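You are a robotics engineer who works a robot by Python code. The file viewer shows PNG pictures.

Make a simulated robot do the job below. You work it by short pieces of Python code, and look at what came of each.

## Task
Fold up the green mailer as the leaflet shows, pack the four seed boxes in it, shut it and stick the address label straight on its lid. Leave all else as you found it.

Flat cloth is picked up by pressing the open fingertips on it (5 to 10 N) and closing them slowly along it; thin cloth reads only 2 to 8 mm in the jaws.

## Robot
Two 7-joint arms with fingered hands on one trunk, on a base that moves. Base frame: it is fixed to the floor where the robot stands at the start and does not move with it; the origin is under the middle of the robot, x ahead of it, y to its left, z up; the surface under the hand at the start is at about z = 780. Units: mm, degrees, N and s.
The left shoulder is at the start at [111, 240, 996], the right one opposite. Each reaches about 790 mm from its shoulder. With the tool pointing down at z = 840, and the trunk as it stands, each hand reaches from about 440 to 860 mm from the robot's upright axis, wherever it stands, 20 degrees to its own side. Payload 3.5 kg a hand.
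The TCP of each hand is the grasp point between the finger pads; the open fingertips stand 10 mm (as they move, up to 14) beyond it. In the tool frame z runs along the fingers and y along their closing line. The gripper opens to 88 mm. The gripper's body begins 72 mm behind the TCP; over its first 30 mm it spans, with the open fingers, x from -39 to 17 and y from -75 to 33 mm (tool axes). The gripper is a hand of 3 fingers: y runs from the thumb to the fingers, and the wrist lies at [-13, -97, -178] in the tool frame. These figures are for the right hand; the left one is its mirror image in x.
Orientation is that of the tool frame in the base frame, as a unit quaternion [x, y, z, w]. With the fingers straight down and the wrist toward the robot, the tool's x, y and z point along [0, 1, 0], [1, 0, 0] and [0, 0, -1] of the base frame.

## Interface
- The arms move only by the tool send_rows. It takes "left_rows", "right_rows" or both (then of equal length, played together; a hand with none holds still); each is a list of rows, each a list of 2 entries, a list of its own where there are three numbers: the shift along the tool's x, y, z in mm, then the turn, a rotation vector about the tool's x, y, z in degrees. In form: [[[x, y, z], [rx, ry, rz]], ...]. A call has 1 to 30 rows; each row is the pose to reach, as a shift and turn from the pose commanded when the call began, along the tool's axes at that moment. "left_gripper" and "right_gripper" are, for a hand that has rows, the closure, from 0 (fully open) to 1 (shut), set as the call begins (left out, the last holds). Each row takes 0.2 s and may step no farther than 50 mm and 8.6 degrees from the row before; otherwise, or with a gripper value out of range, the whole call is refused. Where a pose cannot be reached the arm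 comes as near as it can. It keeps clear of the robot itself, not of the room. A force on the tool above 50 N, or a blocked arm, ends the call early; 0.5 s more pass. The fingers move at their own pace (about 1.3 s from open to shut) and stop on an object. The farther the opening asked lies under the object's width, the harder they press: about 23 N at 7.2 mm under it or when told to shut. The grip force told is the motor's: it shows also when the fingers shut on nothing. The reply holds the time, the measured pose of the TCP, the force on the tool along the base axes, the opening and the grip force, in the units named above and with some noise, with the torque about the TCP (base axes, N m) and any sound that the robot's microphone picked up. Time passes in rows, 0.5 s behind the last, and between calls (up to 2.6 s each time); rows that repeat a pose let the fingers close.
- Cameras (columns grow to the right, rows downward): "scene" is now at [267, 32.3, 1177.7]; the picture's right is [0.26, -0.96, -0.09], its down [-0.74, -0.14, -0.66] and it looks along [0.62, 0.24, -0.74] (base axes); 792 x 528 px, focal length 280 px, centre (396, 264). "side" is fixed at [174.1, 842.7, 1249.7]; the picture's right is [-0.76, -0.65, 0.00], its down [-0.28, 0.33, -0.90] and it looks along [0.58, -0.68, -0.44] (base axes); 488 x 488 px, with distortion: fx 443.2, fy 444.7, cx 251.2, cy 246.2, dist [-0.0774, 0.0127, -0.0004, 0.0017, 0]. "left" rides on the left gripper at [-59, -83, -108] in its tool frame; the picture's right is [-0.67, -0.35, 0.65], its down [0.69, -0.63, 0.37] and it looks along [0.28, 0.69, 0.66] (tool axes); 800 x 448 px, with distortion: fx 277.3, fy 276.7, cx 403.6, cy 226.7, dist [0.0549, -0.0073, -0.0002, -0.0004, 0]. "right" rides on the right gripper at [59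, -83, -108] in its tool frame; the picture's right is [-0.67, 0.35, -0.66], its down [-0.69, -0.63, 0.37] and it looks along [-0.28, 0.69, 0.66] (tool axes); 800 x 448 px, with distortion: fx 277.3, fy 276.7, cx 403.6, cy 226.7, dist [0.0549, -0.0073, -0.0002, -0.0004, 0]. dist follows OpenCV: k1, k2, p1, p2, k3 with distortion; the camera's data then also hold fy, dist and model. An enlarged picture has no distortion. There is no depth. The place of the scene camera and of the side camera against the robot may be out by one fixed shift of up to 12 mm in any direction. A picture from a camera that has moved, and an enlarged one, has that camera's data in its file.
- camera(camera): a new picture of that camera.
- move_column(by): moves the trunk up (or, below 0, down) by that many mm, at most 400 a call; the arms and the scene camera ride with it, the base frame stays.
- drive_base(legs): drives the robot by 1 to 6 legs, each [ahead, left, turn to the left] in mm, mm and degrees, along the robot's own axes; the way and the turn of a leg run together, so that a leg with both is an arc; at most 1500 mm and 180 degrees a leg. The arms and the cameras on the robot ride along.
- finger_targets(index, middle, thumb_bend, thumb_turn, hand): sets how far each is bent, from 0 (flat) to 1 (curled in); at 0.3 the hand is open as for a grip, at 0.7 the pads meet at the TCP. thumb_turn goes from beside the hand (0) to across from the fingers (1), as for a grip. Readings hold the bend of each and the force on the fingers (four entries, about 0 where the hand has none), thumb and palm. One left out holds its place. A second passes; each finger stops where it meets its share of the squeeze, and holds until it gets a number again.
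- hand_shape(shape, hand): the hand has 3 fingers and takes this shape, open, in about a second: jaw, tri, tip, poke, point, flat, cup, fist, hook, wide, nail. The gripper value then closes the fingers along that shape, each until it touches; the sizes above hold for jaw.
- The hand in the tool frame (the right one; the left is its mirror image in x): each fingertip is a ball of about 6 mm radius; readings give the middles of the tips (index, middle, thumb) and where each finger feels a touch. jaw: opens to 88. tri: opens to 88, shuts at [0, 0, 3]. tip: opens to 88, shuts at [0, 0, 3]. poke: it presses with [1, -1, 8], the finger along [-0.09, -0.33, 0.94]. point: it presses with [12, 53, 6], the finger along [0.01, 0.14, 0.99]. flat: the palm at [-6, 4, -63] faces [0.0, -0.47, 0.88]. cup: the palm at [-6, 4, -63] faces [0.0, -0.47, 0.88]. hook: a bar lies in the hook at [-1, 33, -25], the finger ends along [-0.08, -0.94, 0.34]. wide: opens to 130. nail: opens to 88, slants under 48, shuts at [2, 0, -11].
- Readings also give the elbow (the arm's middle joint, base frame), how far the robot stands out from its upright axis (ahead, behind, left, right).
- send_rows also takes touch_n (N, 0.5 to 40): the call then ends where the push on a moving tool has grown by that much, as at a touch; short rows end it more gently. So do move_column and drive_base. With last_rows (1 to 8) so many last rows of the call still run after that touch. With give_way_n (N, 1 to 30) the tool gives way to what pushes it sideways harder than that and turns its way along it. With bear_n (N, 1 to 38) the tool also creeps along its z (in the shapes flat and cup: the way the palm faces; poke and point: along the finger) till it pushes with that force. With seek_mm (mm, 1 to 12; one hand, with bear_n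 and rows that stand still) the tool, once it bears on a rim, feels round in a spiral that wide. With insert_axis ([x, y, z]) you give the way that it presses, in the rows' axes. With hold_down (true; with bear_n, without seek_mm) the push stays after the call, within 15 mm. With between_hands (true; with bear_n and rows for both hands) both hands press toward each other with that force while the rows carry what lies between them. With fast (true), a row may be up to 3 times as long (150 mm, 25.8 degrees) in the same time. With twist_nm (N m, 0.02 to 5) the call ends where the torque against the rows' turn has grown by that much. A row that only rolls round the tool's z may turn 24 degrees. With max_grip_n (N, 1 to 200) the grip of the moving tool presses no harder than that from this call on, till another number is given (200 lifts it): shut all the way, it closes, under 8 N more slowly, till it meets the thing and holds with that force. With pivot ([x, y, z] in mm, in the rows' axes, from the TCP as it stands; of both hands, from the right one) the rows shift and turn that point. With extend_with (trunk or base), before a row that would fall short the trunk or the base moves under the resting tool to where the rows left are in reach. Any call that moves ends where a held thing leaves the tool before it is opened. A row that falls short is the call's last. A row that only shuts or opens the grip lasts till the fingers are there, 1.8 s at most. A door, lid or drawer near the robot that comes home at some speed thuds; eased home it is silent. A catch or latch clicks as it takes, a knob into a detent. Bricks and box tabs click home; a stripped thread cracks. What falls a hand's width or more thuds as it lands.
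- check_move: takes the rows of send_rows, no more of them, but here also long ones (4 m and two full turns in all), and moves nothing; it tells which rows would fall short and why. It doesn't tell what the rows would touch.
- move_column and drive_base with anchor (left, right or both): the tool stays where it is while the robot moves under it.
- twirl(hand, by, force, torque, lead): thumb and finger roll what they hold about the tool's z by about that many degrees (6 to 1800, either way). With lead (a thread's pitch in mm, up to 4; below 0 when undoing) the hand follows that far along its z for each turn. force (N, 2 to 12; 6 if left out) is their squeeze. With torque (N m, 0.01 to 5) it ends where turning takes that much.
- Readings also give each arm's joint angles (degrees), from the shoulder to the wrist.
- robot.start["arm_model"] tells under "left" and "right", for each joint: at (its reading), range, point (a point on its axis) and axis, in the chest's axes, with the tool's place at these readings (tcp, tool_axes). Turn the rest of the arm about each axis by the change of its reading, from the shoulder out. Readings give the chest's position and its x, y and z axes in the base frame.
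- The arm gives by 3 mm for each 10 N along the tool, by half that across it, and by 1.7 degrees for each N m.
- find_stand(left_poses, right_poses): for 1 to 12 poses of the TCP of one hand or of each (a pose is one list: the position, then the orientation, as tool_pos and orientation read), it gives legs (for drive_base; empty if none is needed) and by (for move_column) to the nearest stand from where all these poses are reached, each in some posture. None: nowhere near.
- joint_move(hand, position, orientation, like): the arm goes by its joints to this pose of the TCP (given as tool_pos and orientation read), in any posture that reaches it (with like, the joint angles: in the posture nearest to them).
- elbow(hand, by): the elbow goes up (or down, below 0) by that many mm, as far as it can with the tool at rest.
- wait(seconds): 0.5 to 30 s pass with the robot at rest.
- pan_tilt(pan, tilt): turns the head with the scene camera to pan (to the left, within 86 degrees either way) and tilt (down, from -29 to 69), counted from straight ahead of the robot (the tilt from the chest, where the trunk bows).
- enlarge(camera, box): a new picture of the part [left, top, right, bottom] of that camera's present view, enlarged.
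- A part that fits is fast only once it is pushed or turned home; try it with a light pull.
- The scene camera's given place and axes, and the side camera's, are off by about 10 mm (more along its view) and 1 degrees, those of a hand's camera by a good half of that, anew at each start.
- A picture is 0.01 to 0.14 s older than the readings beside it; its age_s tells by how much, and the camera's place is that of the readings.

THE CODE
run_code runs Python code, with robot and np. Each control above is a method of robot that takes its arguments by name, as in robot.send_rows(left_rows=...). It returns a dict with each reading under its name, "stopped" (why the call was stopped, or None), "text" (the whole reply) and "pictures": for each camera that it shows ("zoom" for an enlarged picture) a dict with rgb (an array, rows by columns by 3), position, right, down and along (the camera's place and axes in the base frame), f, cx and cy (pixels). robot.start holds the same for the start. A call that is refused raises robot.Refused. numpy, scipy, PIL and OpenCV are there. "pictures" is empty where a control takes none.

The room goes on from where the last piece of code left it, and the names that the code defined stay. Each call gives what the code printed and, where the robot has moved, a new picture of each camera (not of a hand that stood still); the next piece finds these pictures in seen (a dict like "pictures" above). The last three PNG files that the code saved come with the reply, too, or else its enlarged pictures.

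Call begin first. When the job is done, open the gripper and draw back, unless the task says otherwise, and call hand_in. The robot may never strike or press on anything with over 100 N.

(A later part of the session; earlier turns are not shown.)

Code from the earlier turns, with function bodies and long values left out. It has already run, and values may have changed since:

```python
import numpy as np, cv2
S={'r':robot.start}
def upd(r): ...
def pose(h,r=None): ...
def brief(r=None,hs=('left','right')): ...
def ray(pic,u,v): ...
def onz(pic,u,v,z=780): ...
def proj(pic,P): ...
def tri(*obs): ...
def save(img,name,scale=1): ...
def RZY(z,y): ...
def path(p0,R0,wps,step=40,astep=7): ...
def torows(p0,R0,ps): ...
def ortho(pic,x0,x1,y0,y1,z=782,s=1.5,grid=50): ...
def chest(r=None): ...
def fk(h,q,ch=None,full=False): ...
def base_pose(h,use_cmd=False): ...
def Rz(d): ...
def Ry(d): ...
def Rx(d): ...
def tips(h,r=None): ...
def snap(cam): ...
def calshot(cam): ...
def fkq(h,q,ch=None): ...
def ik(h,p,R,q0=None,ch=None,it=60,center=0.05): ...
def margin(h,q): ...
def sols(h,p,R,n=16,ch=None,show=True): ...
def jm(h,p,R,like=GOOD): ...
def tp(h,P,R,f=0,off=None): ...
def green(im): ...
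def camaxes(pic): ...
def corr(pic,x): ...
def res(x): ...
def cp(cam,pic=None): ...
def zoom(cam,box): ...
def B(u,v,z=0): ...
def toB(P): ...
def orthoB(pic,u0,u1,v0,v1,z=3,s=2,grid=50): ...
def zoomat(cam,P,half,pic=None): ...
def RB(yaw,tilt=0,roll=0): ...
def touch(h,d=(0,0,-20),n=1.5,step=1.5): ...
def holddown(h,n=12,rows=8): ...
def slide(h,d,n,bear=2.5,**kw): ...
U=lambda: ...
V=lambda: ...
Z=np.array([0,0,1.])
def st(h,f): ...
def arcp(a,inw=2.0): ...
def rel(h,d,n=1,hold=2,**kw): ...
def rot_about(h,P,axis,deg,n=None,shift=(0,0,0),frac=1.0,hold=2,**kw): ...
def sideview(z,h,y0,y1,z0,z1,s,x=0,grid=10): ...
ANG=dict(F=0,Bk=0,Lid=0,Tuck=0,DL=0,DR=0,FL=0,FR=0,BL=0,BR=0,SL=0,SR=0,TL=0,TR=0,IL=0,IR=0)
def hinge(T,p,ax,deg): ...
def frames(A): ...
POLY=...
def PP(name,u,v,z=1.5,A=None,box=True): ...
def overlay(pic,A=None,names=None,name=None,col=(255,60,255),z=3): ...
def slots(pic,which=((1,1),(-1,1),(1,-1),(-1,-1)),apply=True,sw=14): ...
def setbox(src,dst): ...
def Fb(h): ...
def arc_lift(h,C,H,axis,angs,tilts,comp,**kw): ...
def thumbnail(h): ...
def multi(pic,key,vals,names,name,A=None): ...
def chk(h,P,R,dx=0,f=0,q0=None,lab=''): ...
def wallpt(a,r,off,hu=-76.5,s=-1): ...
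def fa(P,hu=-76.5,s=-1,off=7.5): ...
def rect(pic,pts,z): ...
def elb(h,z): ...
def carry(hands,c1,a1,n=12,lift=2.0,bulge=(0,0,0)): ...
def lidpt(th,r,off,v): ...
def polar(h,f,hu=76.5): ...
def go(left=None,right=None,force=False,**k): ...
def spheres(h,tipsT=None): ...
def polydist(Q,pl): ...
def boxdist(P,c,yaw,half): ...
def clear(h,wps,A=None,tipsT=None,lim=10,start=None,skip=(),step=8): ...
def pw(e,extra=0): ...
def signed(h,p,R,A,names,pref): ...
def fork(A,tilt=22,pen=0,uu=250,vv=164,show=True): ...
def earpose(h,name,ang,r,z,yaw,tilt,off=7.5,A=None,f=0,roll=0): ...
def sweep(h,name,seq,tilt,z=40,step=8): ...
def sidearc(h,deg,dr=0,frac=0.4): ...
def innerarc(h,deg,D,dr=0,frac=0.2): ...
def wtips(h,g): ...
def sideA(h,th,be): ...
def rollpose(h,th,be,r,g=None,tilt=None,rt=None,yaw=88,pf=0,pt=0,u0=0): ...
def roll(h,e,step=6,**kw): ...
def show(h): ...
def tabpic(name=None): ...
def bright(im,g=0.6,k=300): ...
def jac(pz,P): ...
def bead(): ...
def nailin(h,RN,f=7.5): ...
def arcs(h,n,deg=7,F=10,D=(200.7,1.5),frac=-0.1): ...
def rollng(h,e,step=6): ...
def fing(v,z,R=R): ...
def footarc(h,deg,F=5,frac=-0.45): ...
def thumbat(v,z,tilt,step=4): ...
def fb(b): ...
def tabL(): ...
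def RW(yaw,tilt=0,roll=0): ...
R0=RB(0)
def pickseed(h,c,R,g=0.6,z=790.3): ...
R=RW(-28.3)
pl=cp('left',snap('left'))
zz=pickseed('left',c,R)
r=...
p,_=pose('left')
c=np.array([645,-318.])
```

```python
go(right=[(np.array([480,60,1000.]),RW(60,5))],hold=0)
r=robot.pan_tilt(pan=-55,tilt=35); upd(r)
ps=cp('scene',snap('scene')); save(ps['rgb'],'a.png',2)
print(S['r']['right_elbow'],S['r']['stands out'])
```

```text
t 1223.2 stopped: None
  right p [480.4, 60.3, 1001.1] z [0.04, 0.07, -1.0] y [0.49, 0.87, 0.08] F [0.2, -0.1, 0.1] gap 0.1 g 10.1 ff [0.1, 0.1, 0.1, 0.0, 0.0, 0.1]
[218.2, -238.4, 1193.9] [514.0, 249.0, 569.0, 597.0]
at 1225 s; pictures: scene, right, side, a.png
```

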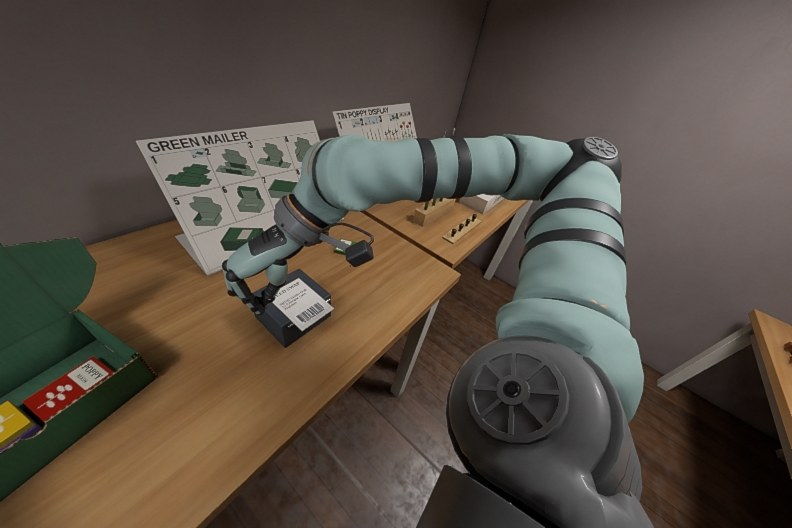

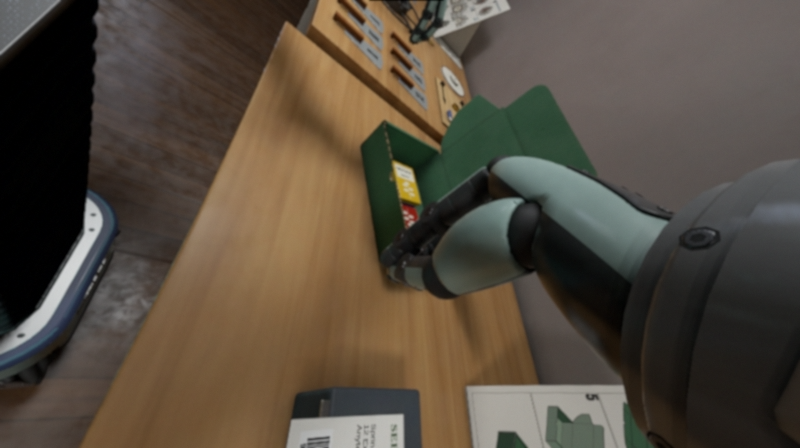

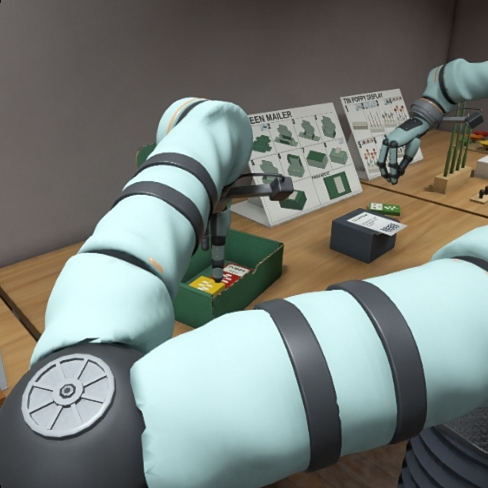

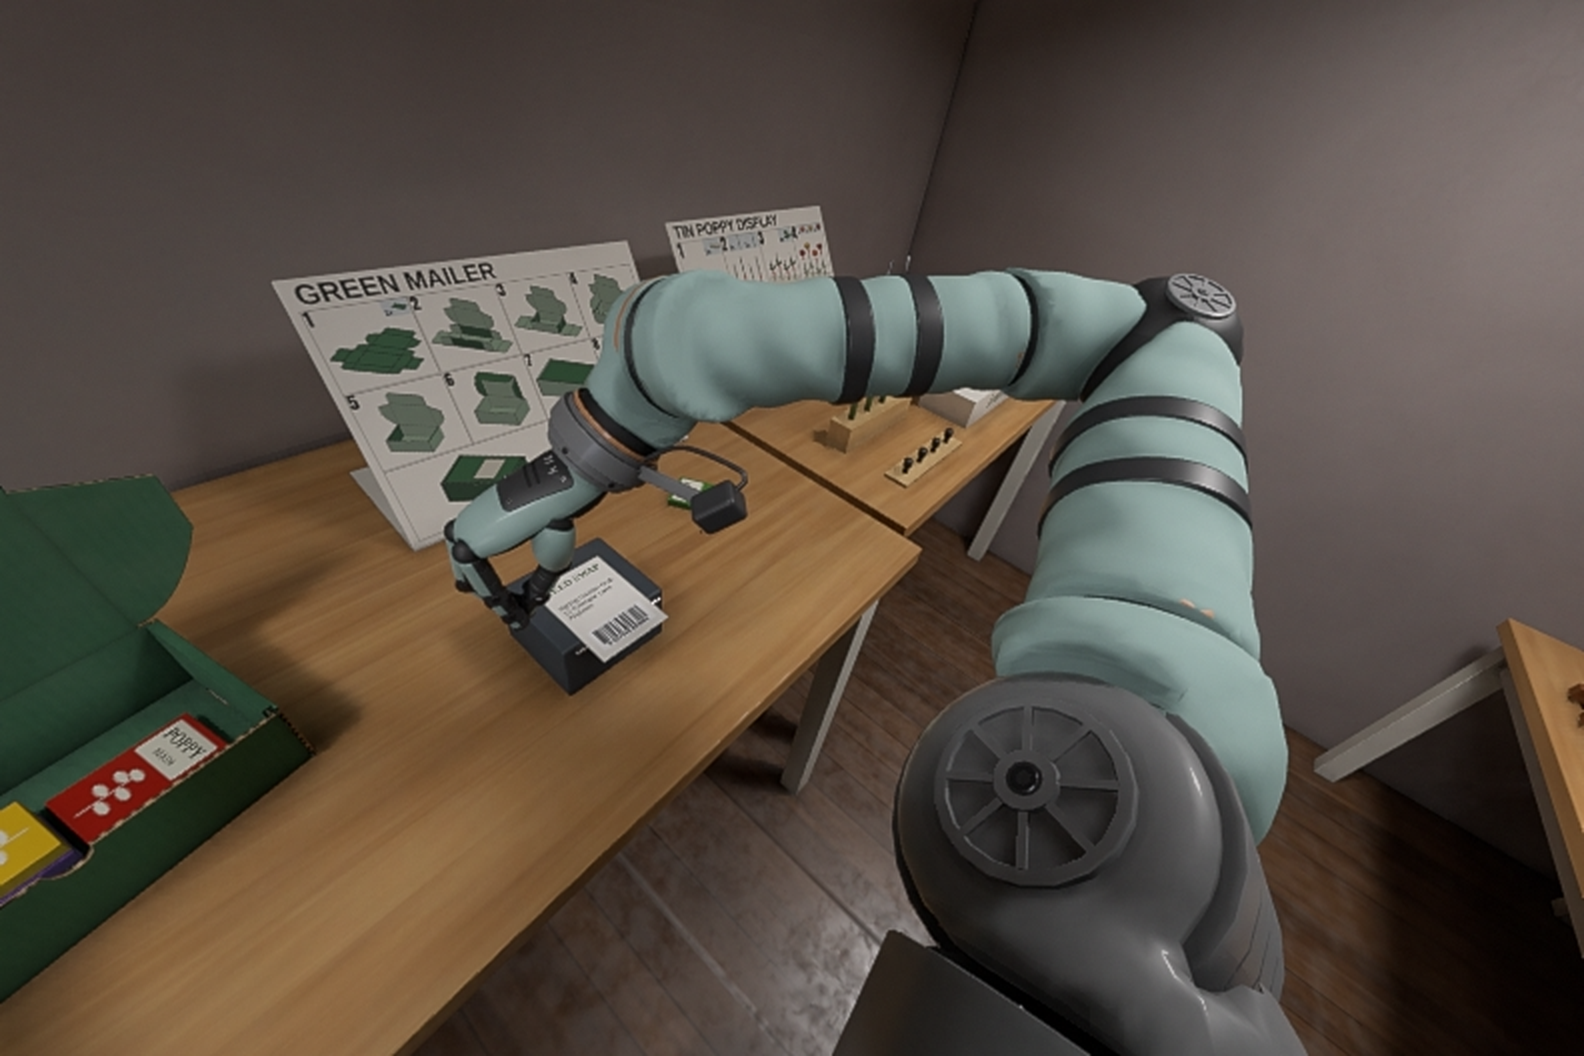

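```python
for n,(u,v,z) in dict(block=(842/2,450/2,779),corner=(921/2,550/2,779),leg=(793/2,792/2,0),oleg=(1322/2,775/2,0),ocorner=(1505/2,620/2,780)).items():
    print(n,onz(ps,u,v,z).round())
pd=cp('side',snap('side'))
print(tri((ps,842/2,450/2),(pd,445,193)))
```

```text
block [ 563. -599.  779.]
corner [ 344. -464.  779.]
leg [ 382. -407.    0.]
oleg [ -769. -1391.     0.]
ocorner [ -474. -1030.   780.]
(array([ 561.2, -595. ,  781.9]), array([0.1, 0.1]))
at 1225 s; pictures: none, as the robot has not moved
```

```python
go(right=[(np.array([450,100,1050.]),RW(65,5))],hold=0)
r=robot.pan_tilt(pan=0,tilt=45); upd(r)
r=robot.drive_base(legs=[[50,-450,0]]); upd(r); print(r['robot x, y, heading'],r['stopped'],r['right_tool_pos'],r['right_elbow'],r['left_tool_pos'],r['left_elbow'])
```

```text
t 1225.7 stopped: None
  right p [448.2, 100.3, 1049.3] z [0.03, 0.08, -1.0] y [0.42, 0.9, 0.08] F [0.6, -0.8, 0.6] gap 0.1 g 10.3 ff [0.0, 0.0, 0.0, 0.0, 0.0, 0.0]
[130.7, -168.9, -0.2] None [493.6, -354.1, 1050.4] [278.3, -687.5, 1201.1] [587.2, 27.2, 979.6] [364.9, 327.3, 1080.9]
at 1230 s; pictures: scene, right, left, side
```

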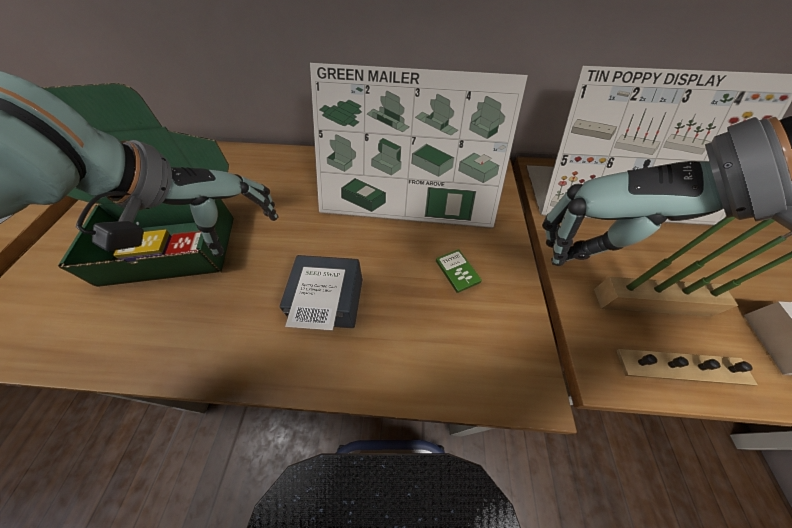

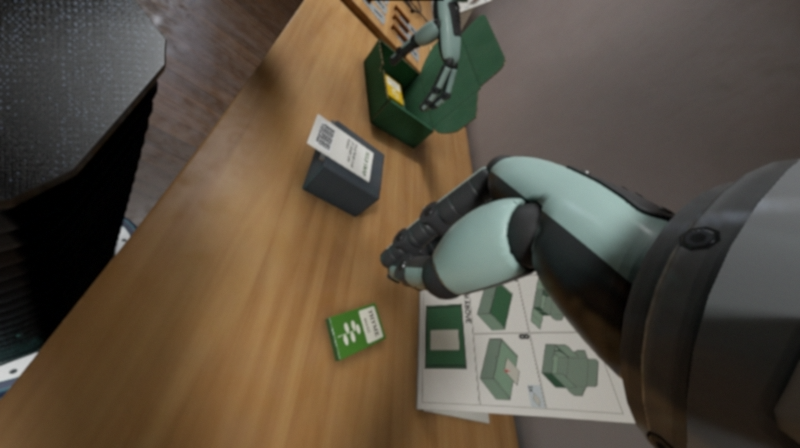

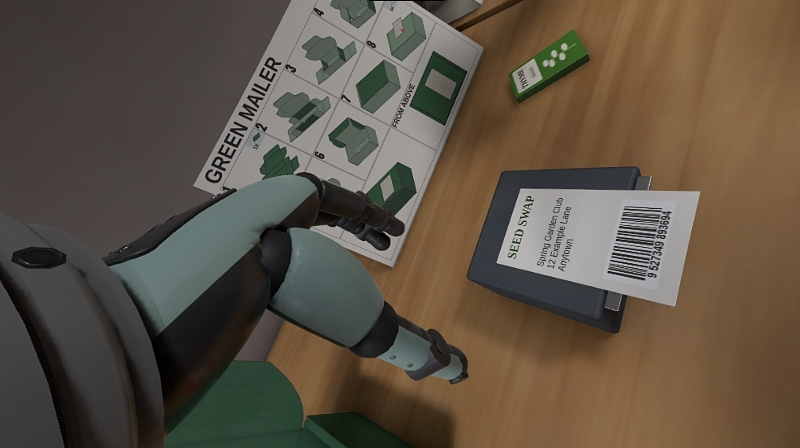

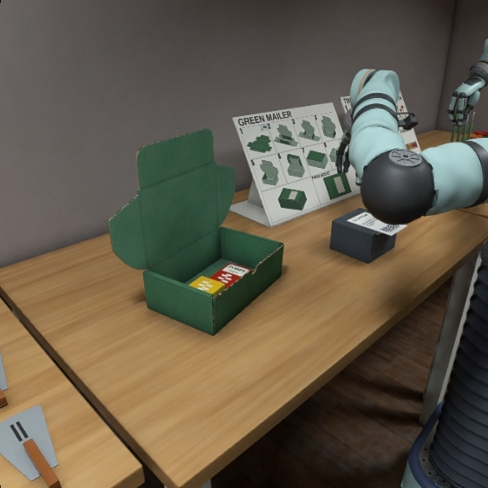

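```python
ps=cp('scene',snap('scene'))
z1=zoom('scene',[305,120,530,230]); save(z1['rgb'],'a.png',1.5)
ZL_left=zoom('left',[440,120,760,350]); save(ZL_left['rgb'],'b.png',1.3)
ZL_scene=zoom('scene',[260,240,390,340])
z3=zoom('scene',[410,230,510,310]); save(ortho(z3,570,720,-400,-230,z=791,s=4),'c.png')
```

```text
at 1230 s; pictures: a.png, b.png, c.png
```

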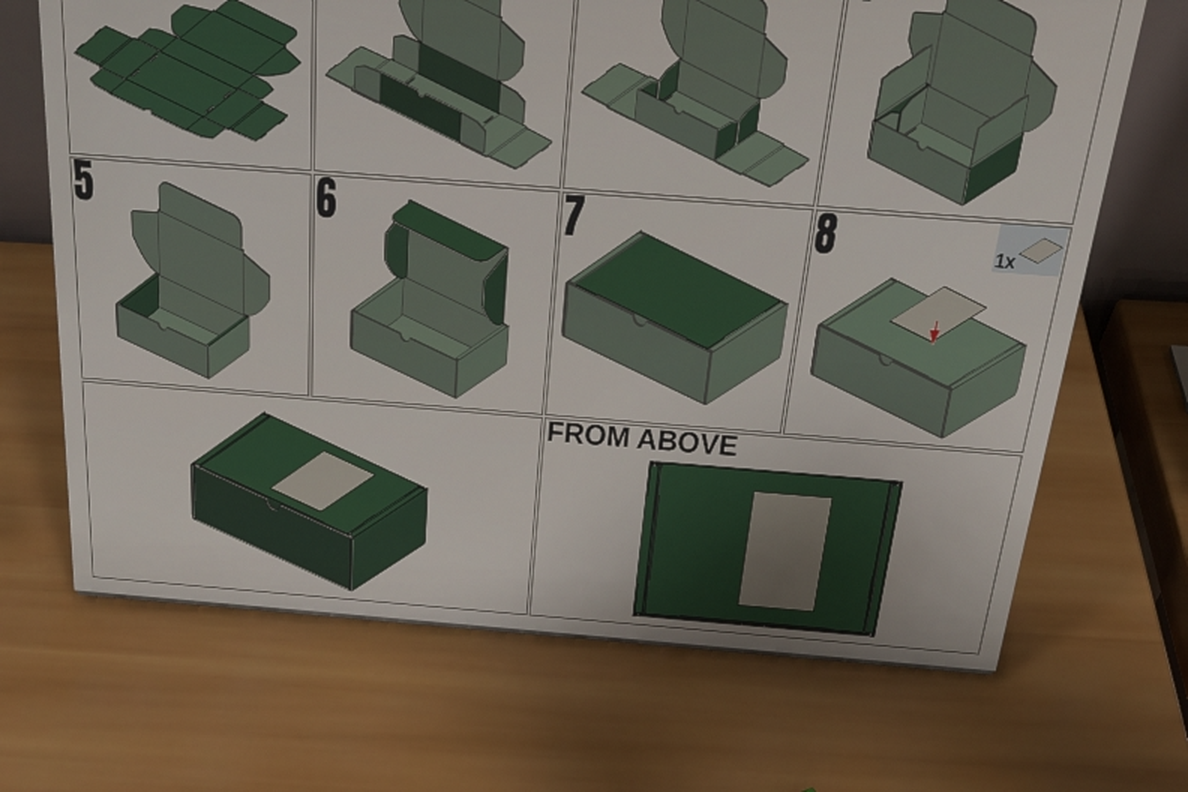

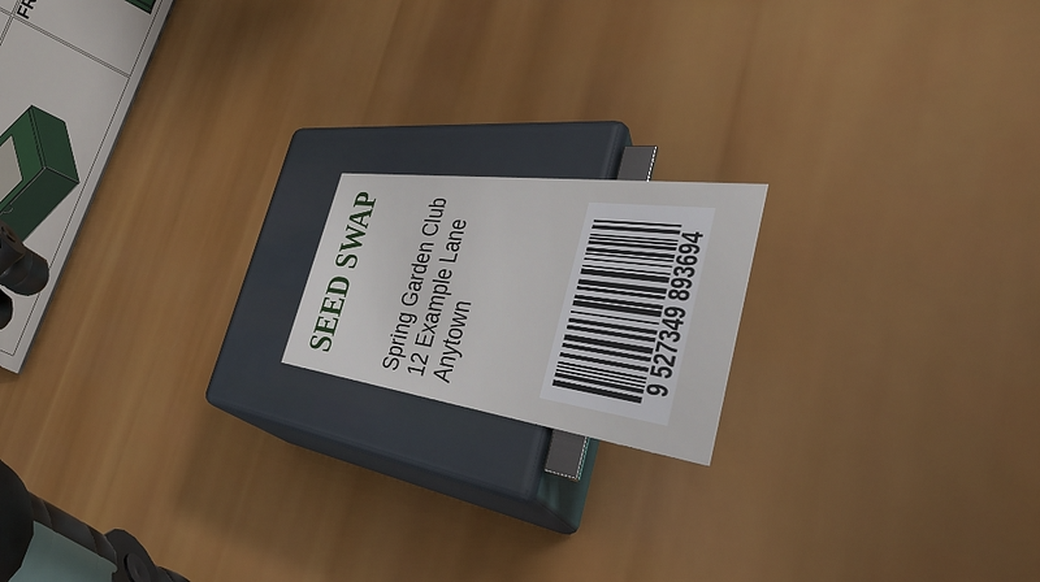

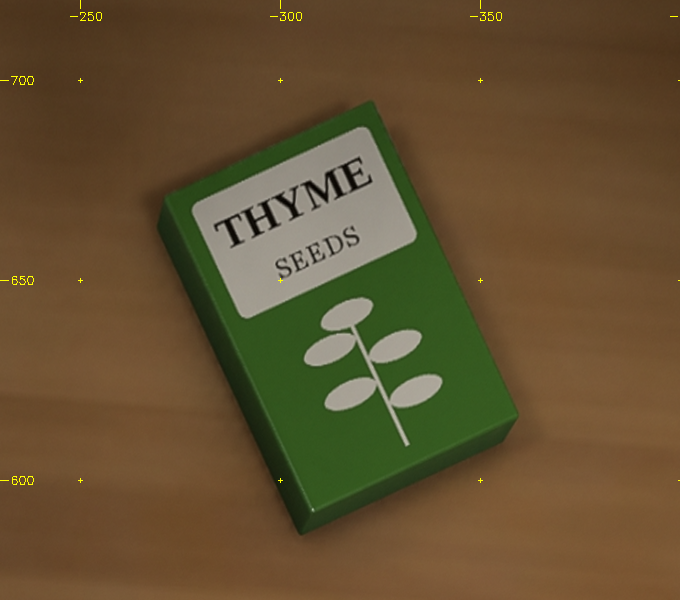

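```python
z1=zoom('scene',[410,178,490,231]); save(z1['rgb'],'a.png',1.5)
z2=zoom('scene',[325,170,405,223]); save(z2['rgb'],'b.png',1.5)
save(ZL_scene['rgb'],'c.png',1.5)
print(z1['rgb'].shape,ZL_scene['rgb'].shape,ZL_left['rgb'].shape)
```

```text
(528, 792, 3) (528, 792, 3) (448, 800, 3)
at 1230 s; pictures: a.png, b.png, c.png
```

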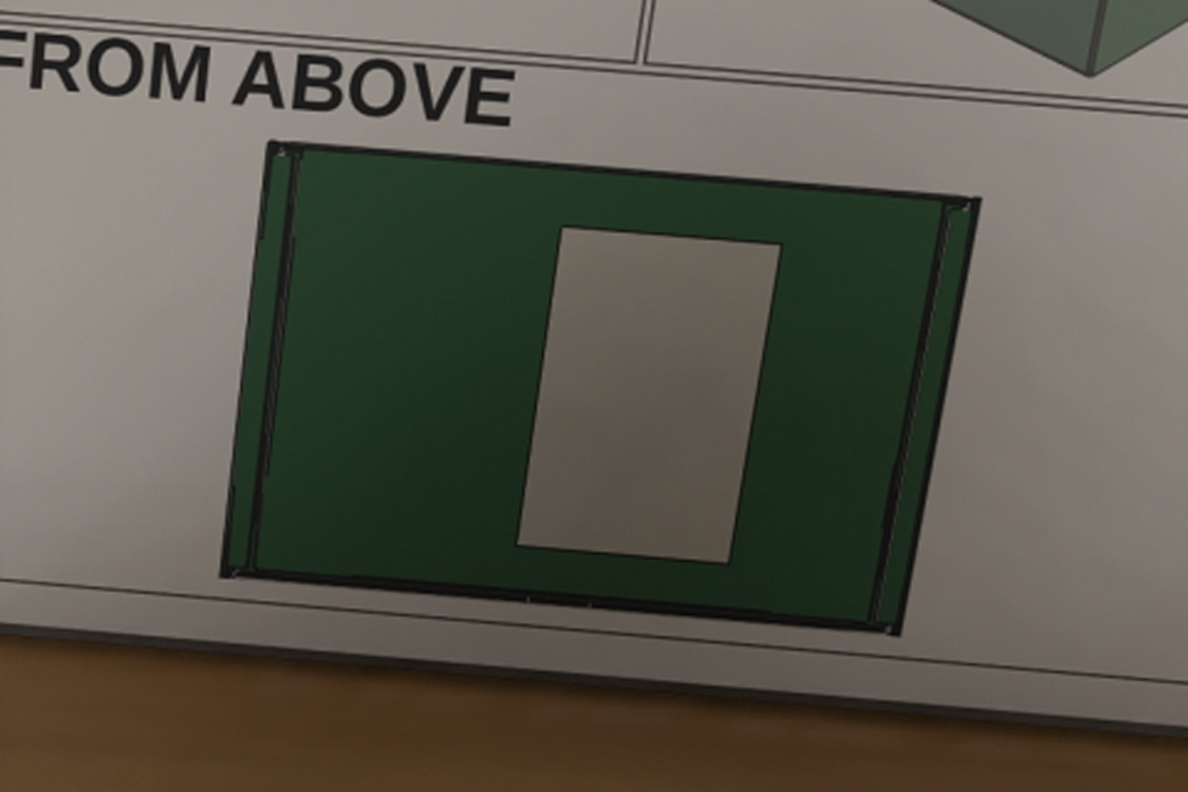

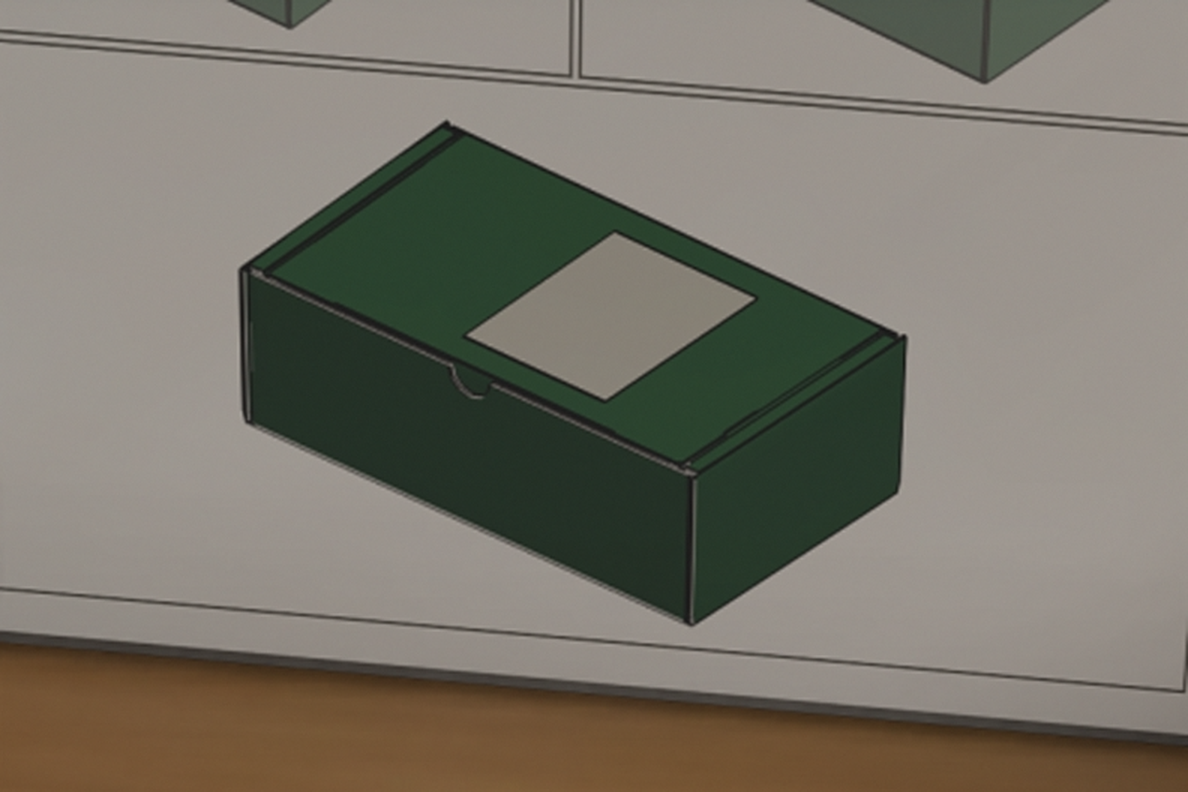

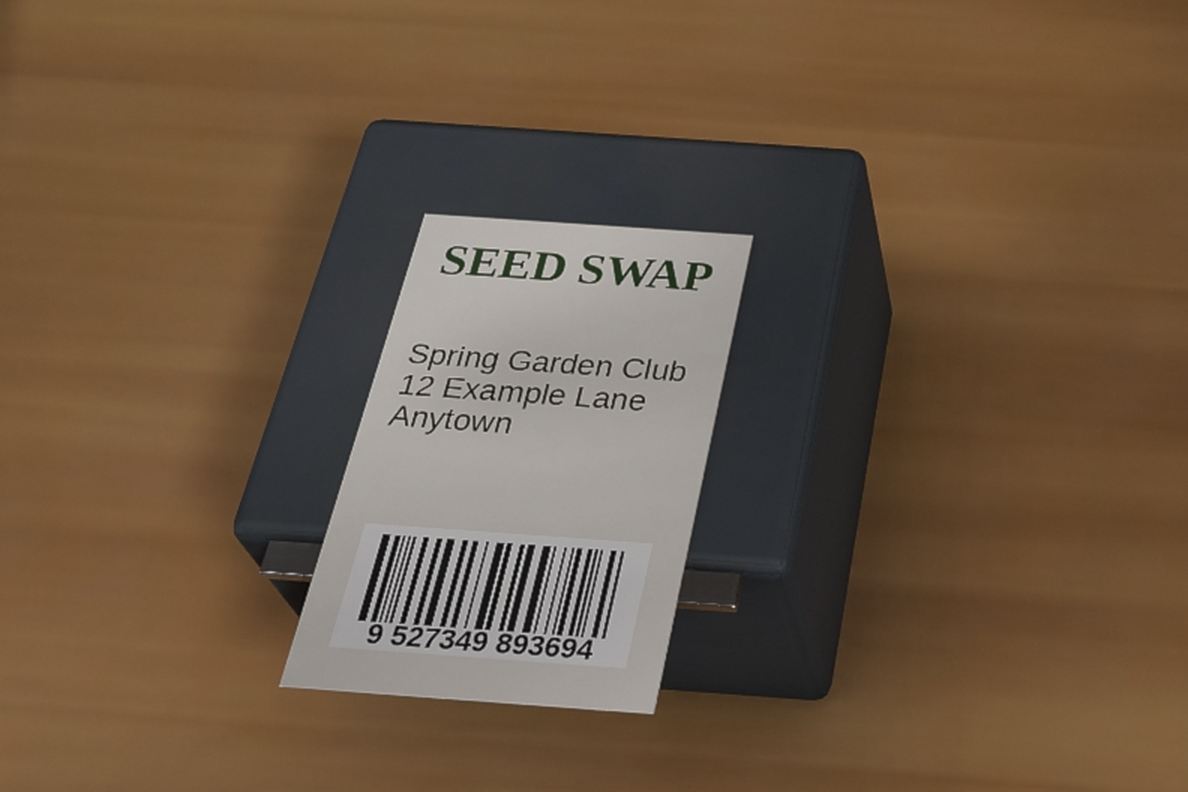

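```python
import cv2
H=cv2.getPerspectiveTransform(np.float32([[270,142],[981,199],[900,634],[221,576]]),np.float32([[78,122.5],[78,-122.5],[-78,-122.5],[-78,122.5]]))
q=cv2.perspectiveTransform(np.float32([[[562,226],[782,243],[730,563],[517,545]]]),H)[0]; print(q.round(1),q.mean(0))
LC=[]
for (a,b),(c_,d) in zip([(425,213.5),(753,235),(654,713.5),(279,686)],[(282,362),(342,173.5),(768,184),(709.5,464.5)]):
    P,e=tri((ZL_scene,a/1.5,b/1.5),(ZL_left,c_/1.3,d/1.3)); LC.append(P); print(P.round(1),e)
LC=np.array(LC); print(np.linalg.norm(LC-np.roll(LC,1,0),axis=1))
for (a,b),(c_,d) in zip([(259,573),(737,607)],[(578,478),(656,147)]):
    print(tri((ZL_scene,a/1.5,b/1.5),(ZL_left,c_/1.3,d/1.3)))
cs=np.array([[166,194],[373,100],[519,416],[313,510]]).mean(0); c=np.array([720-cs[1]/4,-230-cs[0]/4]); print(c)
R=RW(-65.3)
go(left=[(np.r_[600,-150,960],RW(-55),40),(np.r_[c,900],R,30),(np.r_[c,860],R,30)],hold=2,left_gripper=0.12)
pl=cp('left',snap('left'))
save(ortho(pl,570,720,-400,-230,z=791,s=4),'a.png')
print(S['r']['left_elbow'],S['r']['left_joint angles'])
```

```text
[[ 57.3  18.4]
 [ 57.6 -57.7]
 [-57.2 -58.2]
 [-57.2  18.1]] [  0.1 -19.9]
[605.8 -17.2 856.1] [0.1 0.1]
[600.3 -92.3 855.5] [0. 0.]
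[487.6 -83.3 855.3] [0.3 0.3]
[493.4  -8.2 856. ] [0.5 0.5]
[112.7  75.3 113.1  75.3]
(array([518.1,   1.4, 855.3]), array([0.5, 0.5]))
(array([510.9, -97.2, 853.3]), array([0.2, 0.2]))
[ 643.8 -315.7]
t 1233.6 stopped: None
  left p [642.1, -317.0, 860.2] z [-0.0, 0.0, -1.0] y [0.42, -0.91, -0.0] F [-0.3, -0.3, -0.3] gap 78.8 g 0.1 ff [0.0, 0.0, 0.0, 0.0, 0.1, 0.1]
[490.0, 37.2, 998.5] [75.6, 12.4, -53.9, 77.5, 78.3, -76.6, 27.2]
at 1234 s; pictures: scene, left, side, a.png
```

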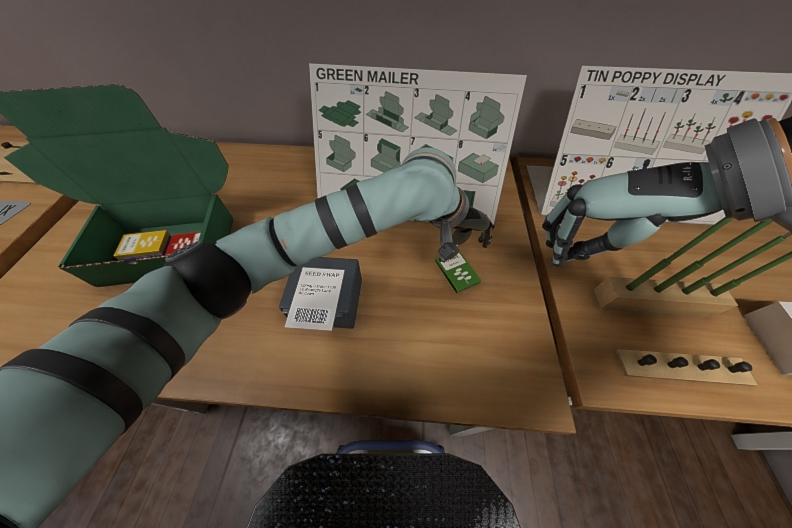

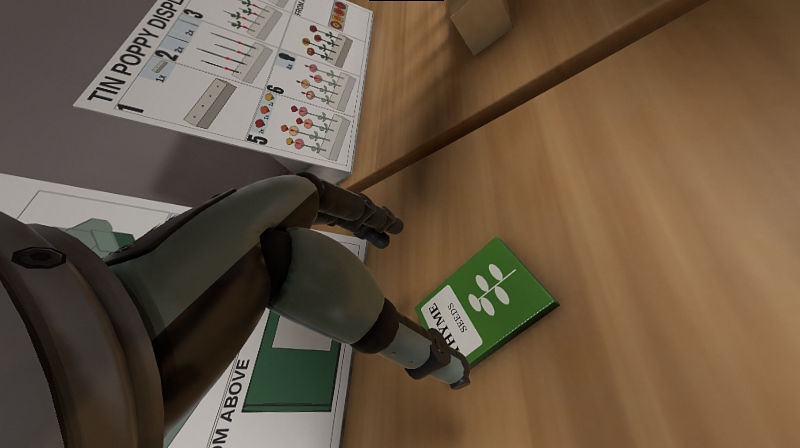

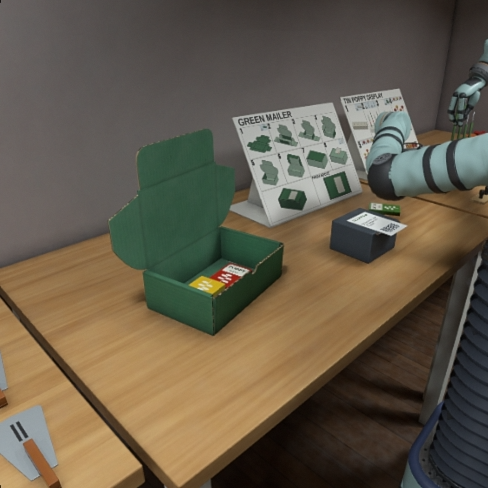

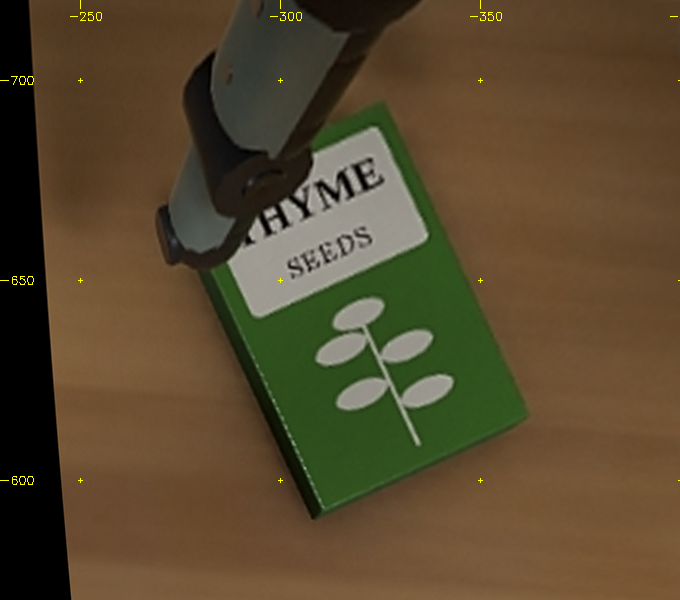

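```python
elb('left',1060)
c=np.array([643.8,-318.2])
go(left=[(np.r_[c,825],R,20)],hold=0); print(S['r']['left_elbow'])
if S['r']['left_elbow'][2]>975:
    zz=pickseed('left',c,R); print(zz,S['r']['left_elbow'])
    if zz and 50<S['r']['left_finger_gap']<58:
        go(left=[(np.r_[c,930],R,25),(np.array([590,-100,975.]),RW(-30),35)],hold=1)
```

```text
elbow left [516.2, 49.9, 1059.8] [87.6, 19.0, -72.1, 77.8, 86.0, -60.2, 29.8]
t 1235.4 stopped: None
  left p [643.8, -317.6, 824.9] z [0.0, 0.0, -1.0] y [0.42, -0.91, -0.0] F [-0.3, -0.2, 0.4] gap 78.8 g 0.1 ff [0.0, 0.0, 0.1, 0.1, 0.0, 0.0]
[508.7, 42.8, 1039.3]
t 1238.1 stopped: None
  left p [643.7, -319.5, 789.5] z [0.0, 0.0, -1.0] y [0.42, -0.91, -0.0] F [0.2, 0.2, 1.9] gap 78.8 g 0.0 ff [0.0, 1.8, 0.0, 0.0, 0.0, 0.0]
t 1240.0 stopped: None
  left p [642.0, -318.8, 790.5] z [-0.0, 0.0, -1.0] y [0.41, -0.91, -0.0] F [-0.7, -0.4, 0.0] gap 52.5 g 7.9 ff [4.0, 3.5, 0.1, 0.1, 7.5, 0.0]
gap 52.5 ff [4.0, 3.5, 0.1, 0.1, 7.5, 0.0] [[-5.6, 31.8, 3.2], [9.5, 31.4, 2.9], [-0.1, -33.6, 2.3]] 11.5
t 1241.4 stopped: None
  left p [643.8, -318.3, 834.6] z [-0.0, 0.0, -1.0] y [0.42, -0.91, -0.0] F [-0.4, 0.5, 0.0] gap 52.5 g 7.8 ff [4.0, 3.4, 0.0, 0.0, 7.4, 0.1]
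11.5 [511.0, 45.2, 1044.7]
t 1244.2 stopped: None
  left p [589.8, -98.3, 973.8] z [-0.0, -0.01, -1.0] y [0.87, -0.5, 0.0] F [0.9, -0.8, -0.1] gap 52.3 g 8.2 ff [4.1, 3.4, 0.0, 0.0, 7.5, 0.1]
at 1244 s; pictures: scene, left, side
```

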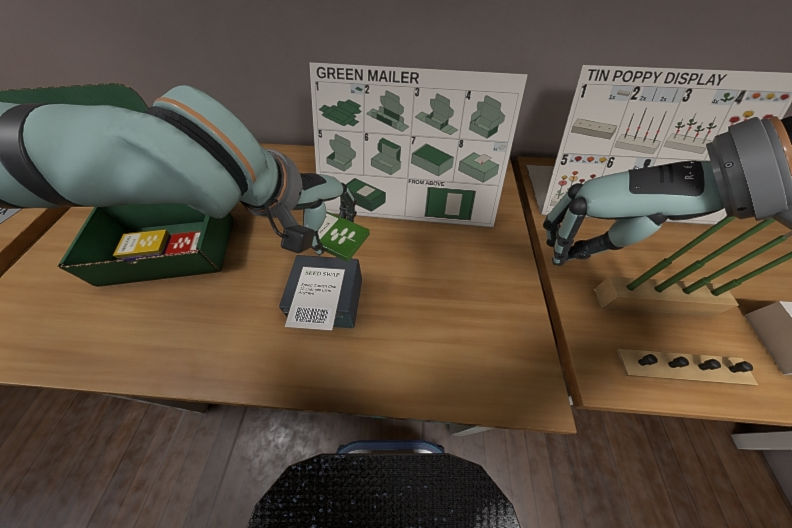

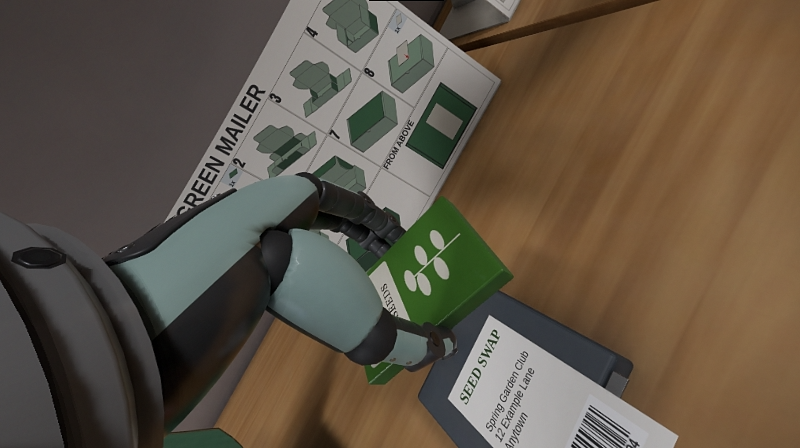

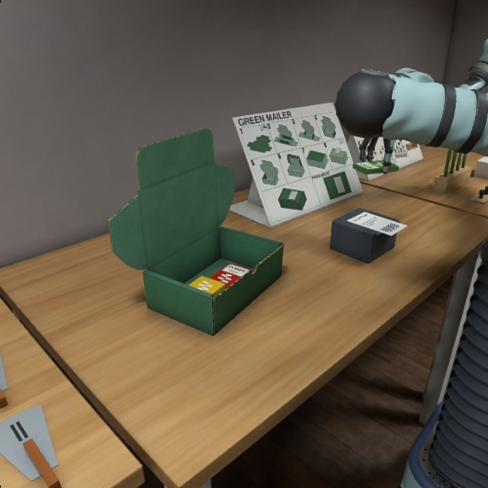

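```python
r=robot.drive_base(legs=[[0,440,0]]); upd(r); print(r['robot x, y, heading'],r['stopped'],r['left_tool_pos'])
wps=[(B(8,-46.5,140),R0,35),(B(8,-46.5,38),R0,18)]
res=clear('left',[w[:2] for w in wps])
if not res and not r['stopped']:
    go(left=wps,hold=2)
    go(left=[(B(8,-46.5,zz+3+12-2),R0,1.5)],hold=0,touch_n=1.5)
    show('left'); print(toB(pose('left')[0]))
```

```text
[135.8, 279.7, -1.0] None [593.3, 342.4, 973.0]
  clear left ok
t 1249.9 stopped: None
  left p [716.7, 268.1, 818.2] z [-0.0, 0.0, -1.0] y [0.99, 0.13, 0.0] F [-1.5, -0.1, -0.6] gap 52.8 g 8.0 ff [3.9, 3.5, 0.0, 0.1, 7.4, 0.0]
t 1252.6 stopped: stopped in row 10 (left hand): the force on the tool changed by as much as was asked; the commanded pose now lies on the row's line, as far along as the tool got
  left p [715.6, 267.2, 804.4] z [0.0, -0.0, -1.0] y [0.99, 0.14, 0.0] F [-0.4, 0.2, 0.2] gap 53.9 g 7.8 ff [4.0, 3.5, 0.0, 0.0, 7.6, 0.1]
idx [ 38.6 -49.9  22. ] thumb [-26.4 -46.3  22.9] F [-0.4  0.3  0.2] ff [4.0, 3.5, 0.0, 0.0, 7.6, 0.1] gap 53.9 g 7.8 []
[  7.4 -46.4  25.4]
at 1253 s; pictures: scene, right, left, side
```

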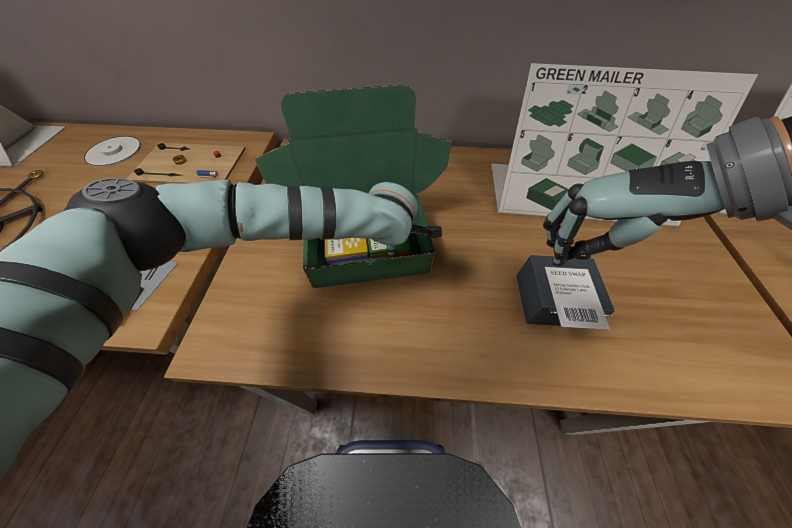

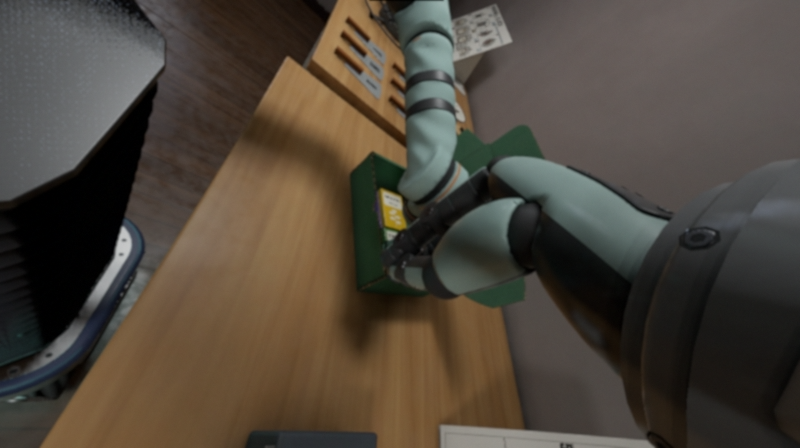

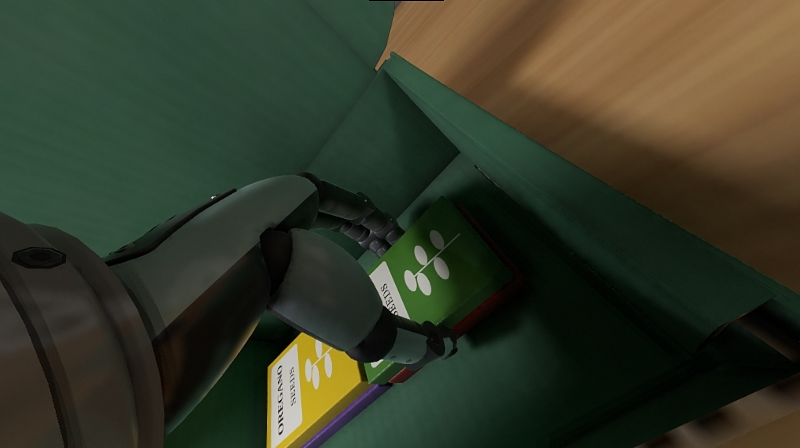

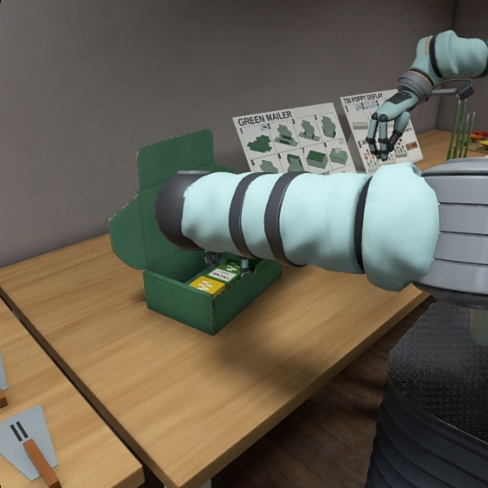

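```python
p,_=pose('left')
go(left=[(p,R0)],hold=5,left_gripper=0.17)
go(left=[(p+[0,0,25],R0,8),(B(0,-46,135),R0,25),(B(-70,200,200),RB(-60),40)],hold=1)
ps=cp('scene',snap('scene'))
z=zoomat('scene',B(0,0,130),110)
overlay(z,name='a.png')
print({k:np.array(v).round(1).tolist() for k,v in POLY.items() if k in('Lid','Tuck','DL','F','Bk')})
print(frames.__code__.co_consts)
```

```text
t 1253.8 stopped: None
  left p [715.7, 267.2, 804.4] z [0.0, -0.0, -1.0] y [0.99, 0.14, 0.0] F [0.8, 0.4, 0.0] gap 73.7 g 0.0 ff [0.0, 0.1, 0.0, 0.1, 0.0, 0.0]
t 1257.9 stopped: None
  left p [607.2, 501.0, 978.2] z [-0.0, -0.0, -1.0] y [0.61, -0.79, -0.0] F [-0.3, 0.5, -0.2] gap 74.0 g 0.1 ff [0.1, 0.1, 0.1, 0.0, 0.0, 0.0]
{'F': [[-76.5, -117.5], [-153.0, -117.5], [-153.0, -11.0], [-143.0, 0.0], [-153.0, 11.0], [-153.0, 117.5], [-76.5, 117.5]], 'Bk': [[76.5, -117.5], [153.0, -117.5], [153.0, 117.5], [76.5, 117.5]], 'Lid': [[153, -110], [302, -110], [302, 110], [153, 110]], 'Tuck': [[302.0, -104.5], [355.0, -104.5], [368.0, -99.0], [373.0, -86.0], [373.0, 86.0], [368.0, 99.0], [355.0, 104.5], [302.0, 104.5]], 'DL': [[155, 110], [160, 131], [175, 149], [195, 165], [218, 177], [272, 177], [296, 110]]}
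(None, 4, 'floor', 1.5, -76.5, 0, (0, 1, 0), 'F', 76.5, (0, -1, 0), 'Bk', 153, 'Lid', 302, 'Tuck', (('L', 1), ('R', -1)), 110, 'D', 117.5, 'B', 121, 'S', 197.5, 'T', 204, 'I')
at 1258 s; pictures: scene, left, side, a.png
```

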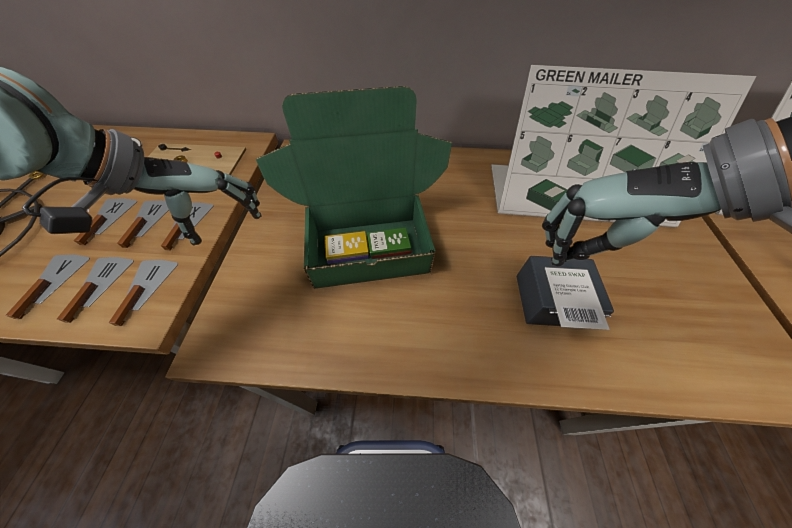

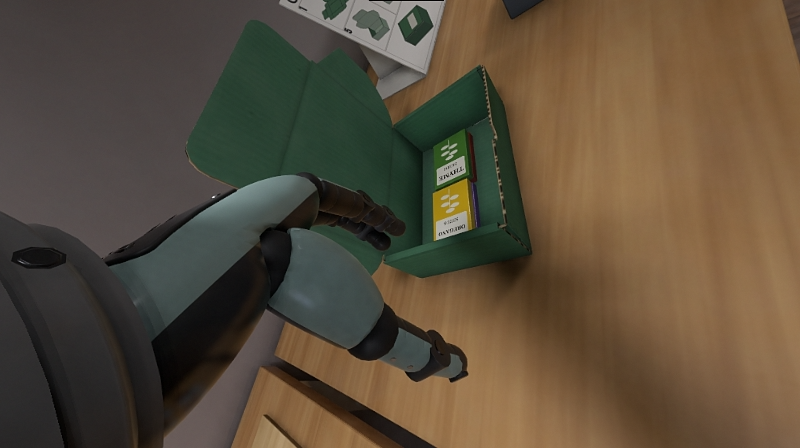

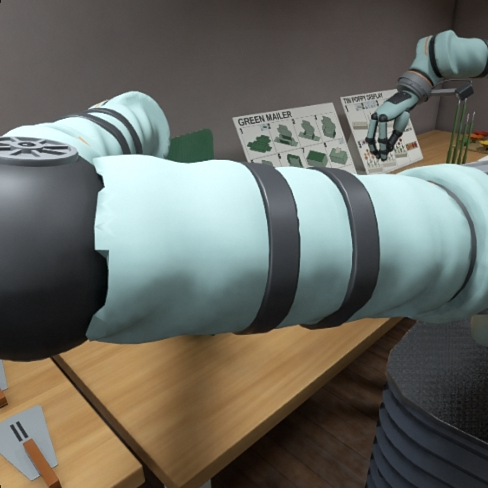

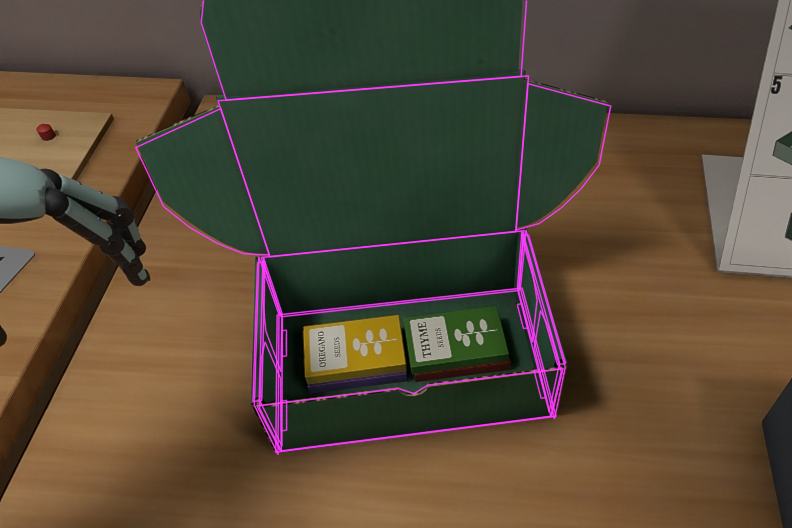

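```python
from scipy.spatial.transform import Rotation as Rot
print('FL',np.array(POLY['FL']).tolist(),'BL',np.array(POLY['BL']).tolist())
def RA(axis,deg): 
    axis=np.array(axis,float); return Rot.from_rotvec(axis/np.linalg.norm(axis)*np.radians(deg)).as_matrix()
def Rside(h,e=30):
    s=1 if h=='left' else -1
    y=U(); z=-s*np.cos(np.radians(e))*V()-np.sin(np.radians(e))*Z
    return np.c_[np.cross(y,z),y,z]
print(type(RB(0)), PP('Tuck',302,0),PP('Lid',153,0), PP('Tuck',350,88))
def tuckpose(th,r=48,v=88,e=30):
    A=dict(ANG,Tuck=th)
    P=B(*PP('Tuck',302+r,v,1.5,A))
    R=RA(-V(),th+A['Bk']+A['Lid']-90)@Rside('left',e)
    return P-3*R[:,2],R
q=None
for dx in (0,50,-60):
  for th in (0,35,70,103):
    p,R=tuckpose(th); chk('left',p,R,dx=dx,lab=f'dx{dx} th{th}')
```

```text
FL [[-80.0, 117.5], [-80.0, 190.0], [-136.0, 190.0], [-148.0, 165.0], [-151.0, 117.5]] BL [[80.0, 117.5], [80.0, 190.0], [136.0, 190.0], [148.0, 165.0], [151.0, 117.5]]
<class 'scipy.spatial.transform._rotation.Rotation'> [ 79.2   0.  227. ] [79.2  0.  78. ] [ 79.2  88.  275. ]
Traceback (most recent call last):
  File "code208", line 19, in <module>
    p,R=tuckpose(th); chk('left',p,R,dx=dx,lab=f'dx{dx} th{th}')
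                      ~~~^^^^^^^^^^^^^^^^^^^^^^^^^^^^^^^^^^^^^^^
  File "code40", line 7, in chk
    c,A=chest();q,e,pts=ik(h,*tp(h,P,R,f),q0=q0 if q0 is not None else GOOD,ch=(c+[dx,0,0],A))
                              ~~^^^^^^^^^
  File "code16", line 7, in tp
    return (np.array(P,float)-R.apply(t),R)
                              ^^^^^^^
AttributeError: 'numpy.ndarray' object has no attribute 'apply'
at 1258 s; pictures: none, as the robot has not moved
```

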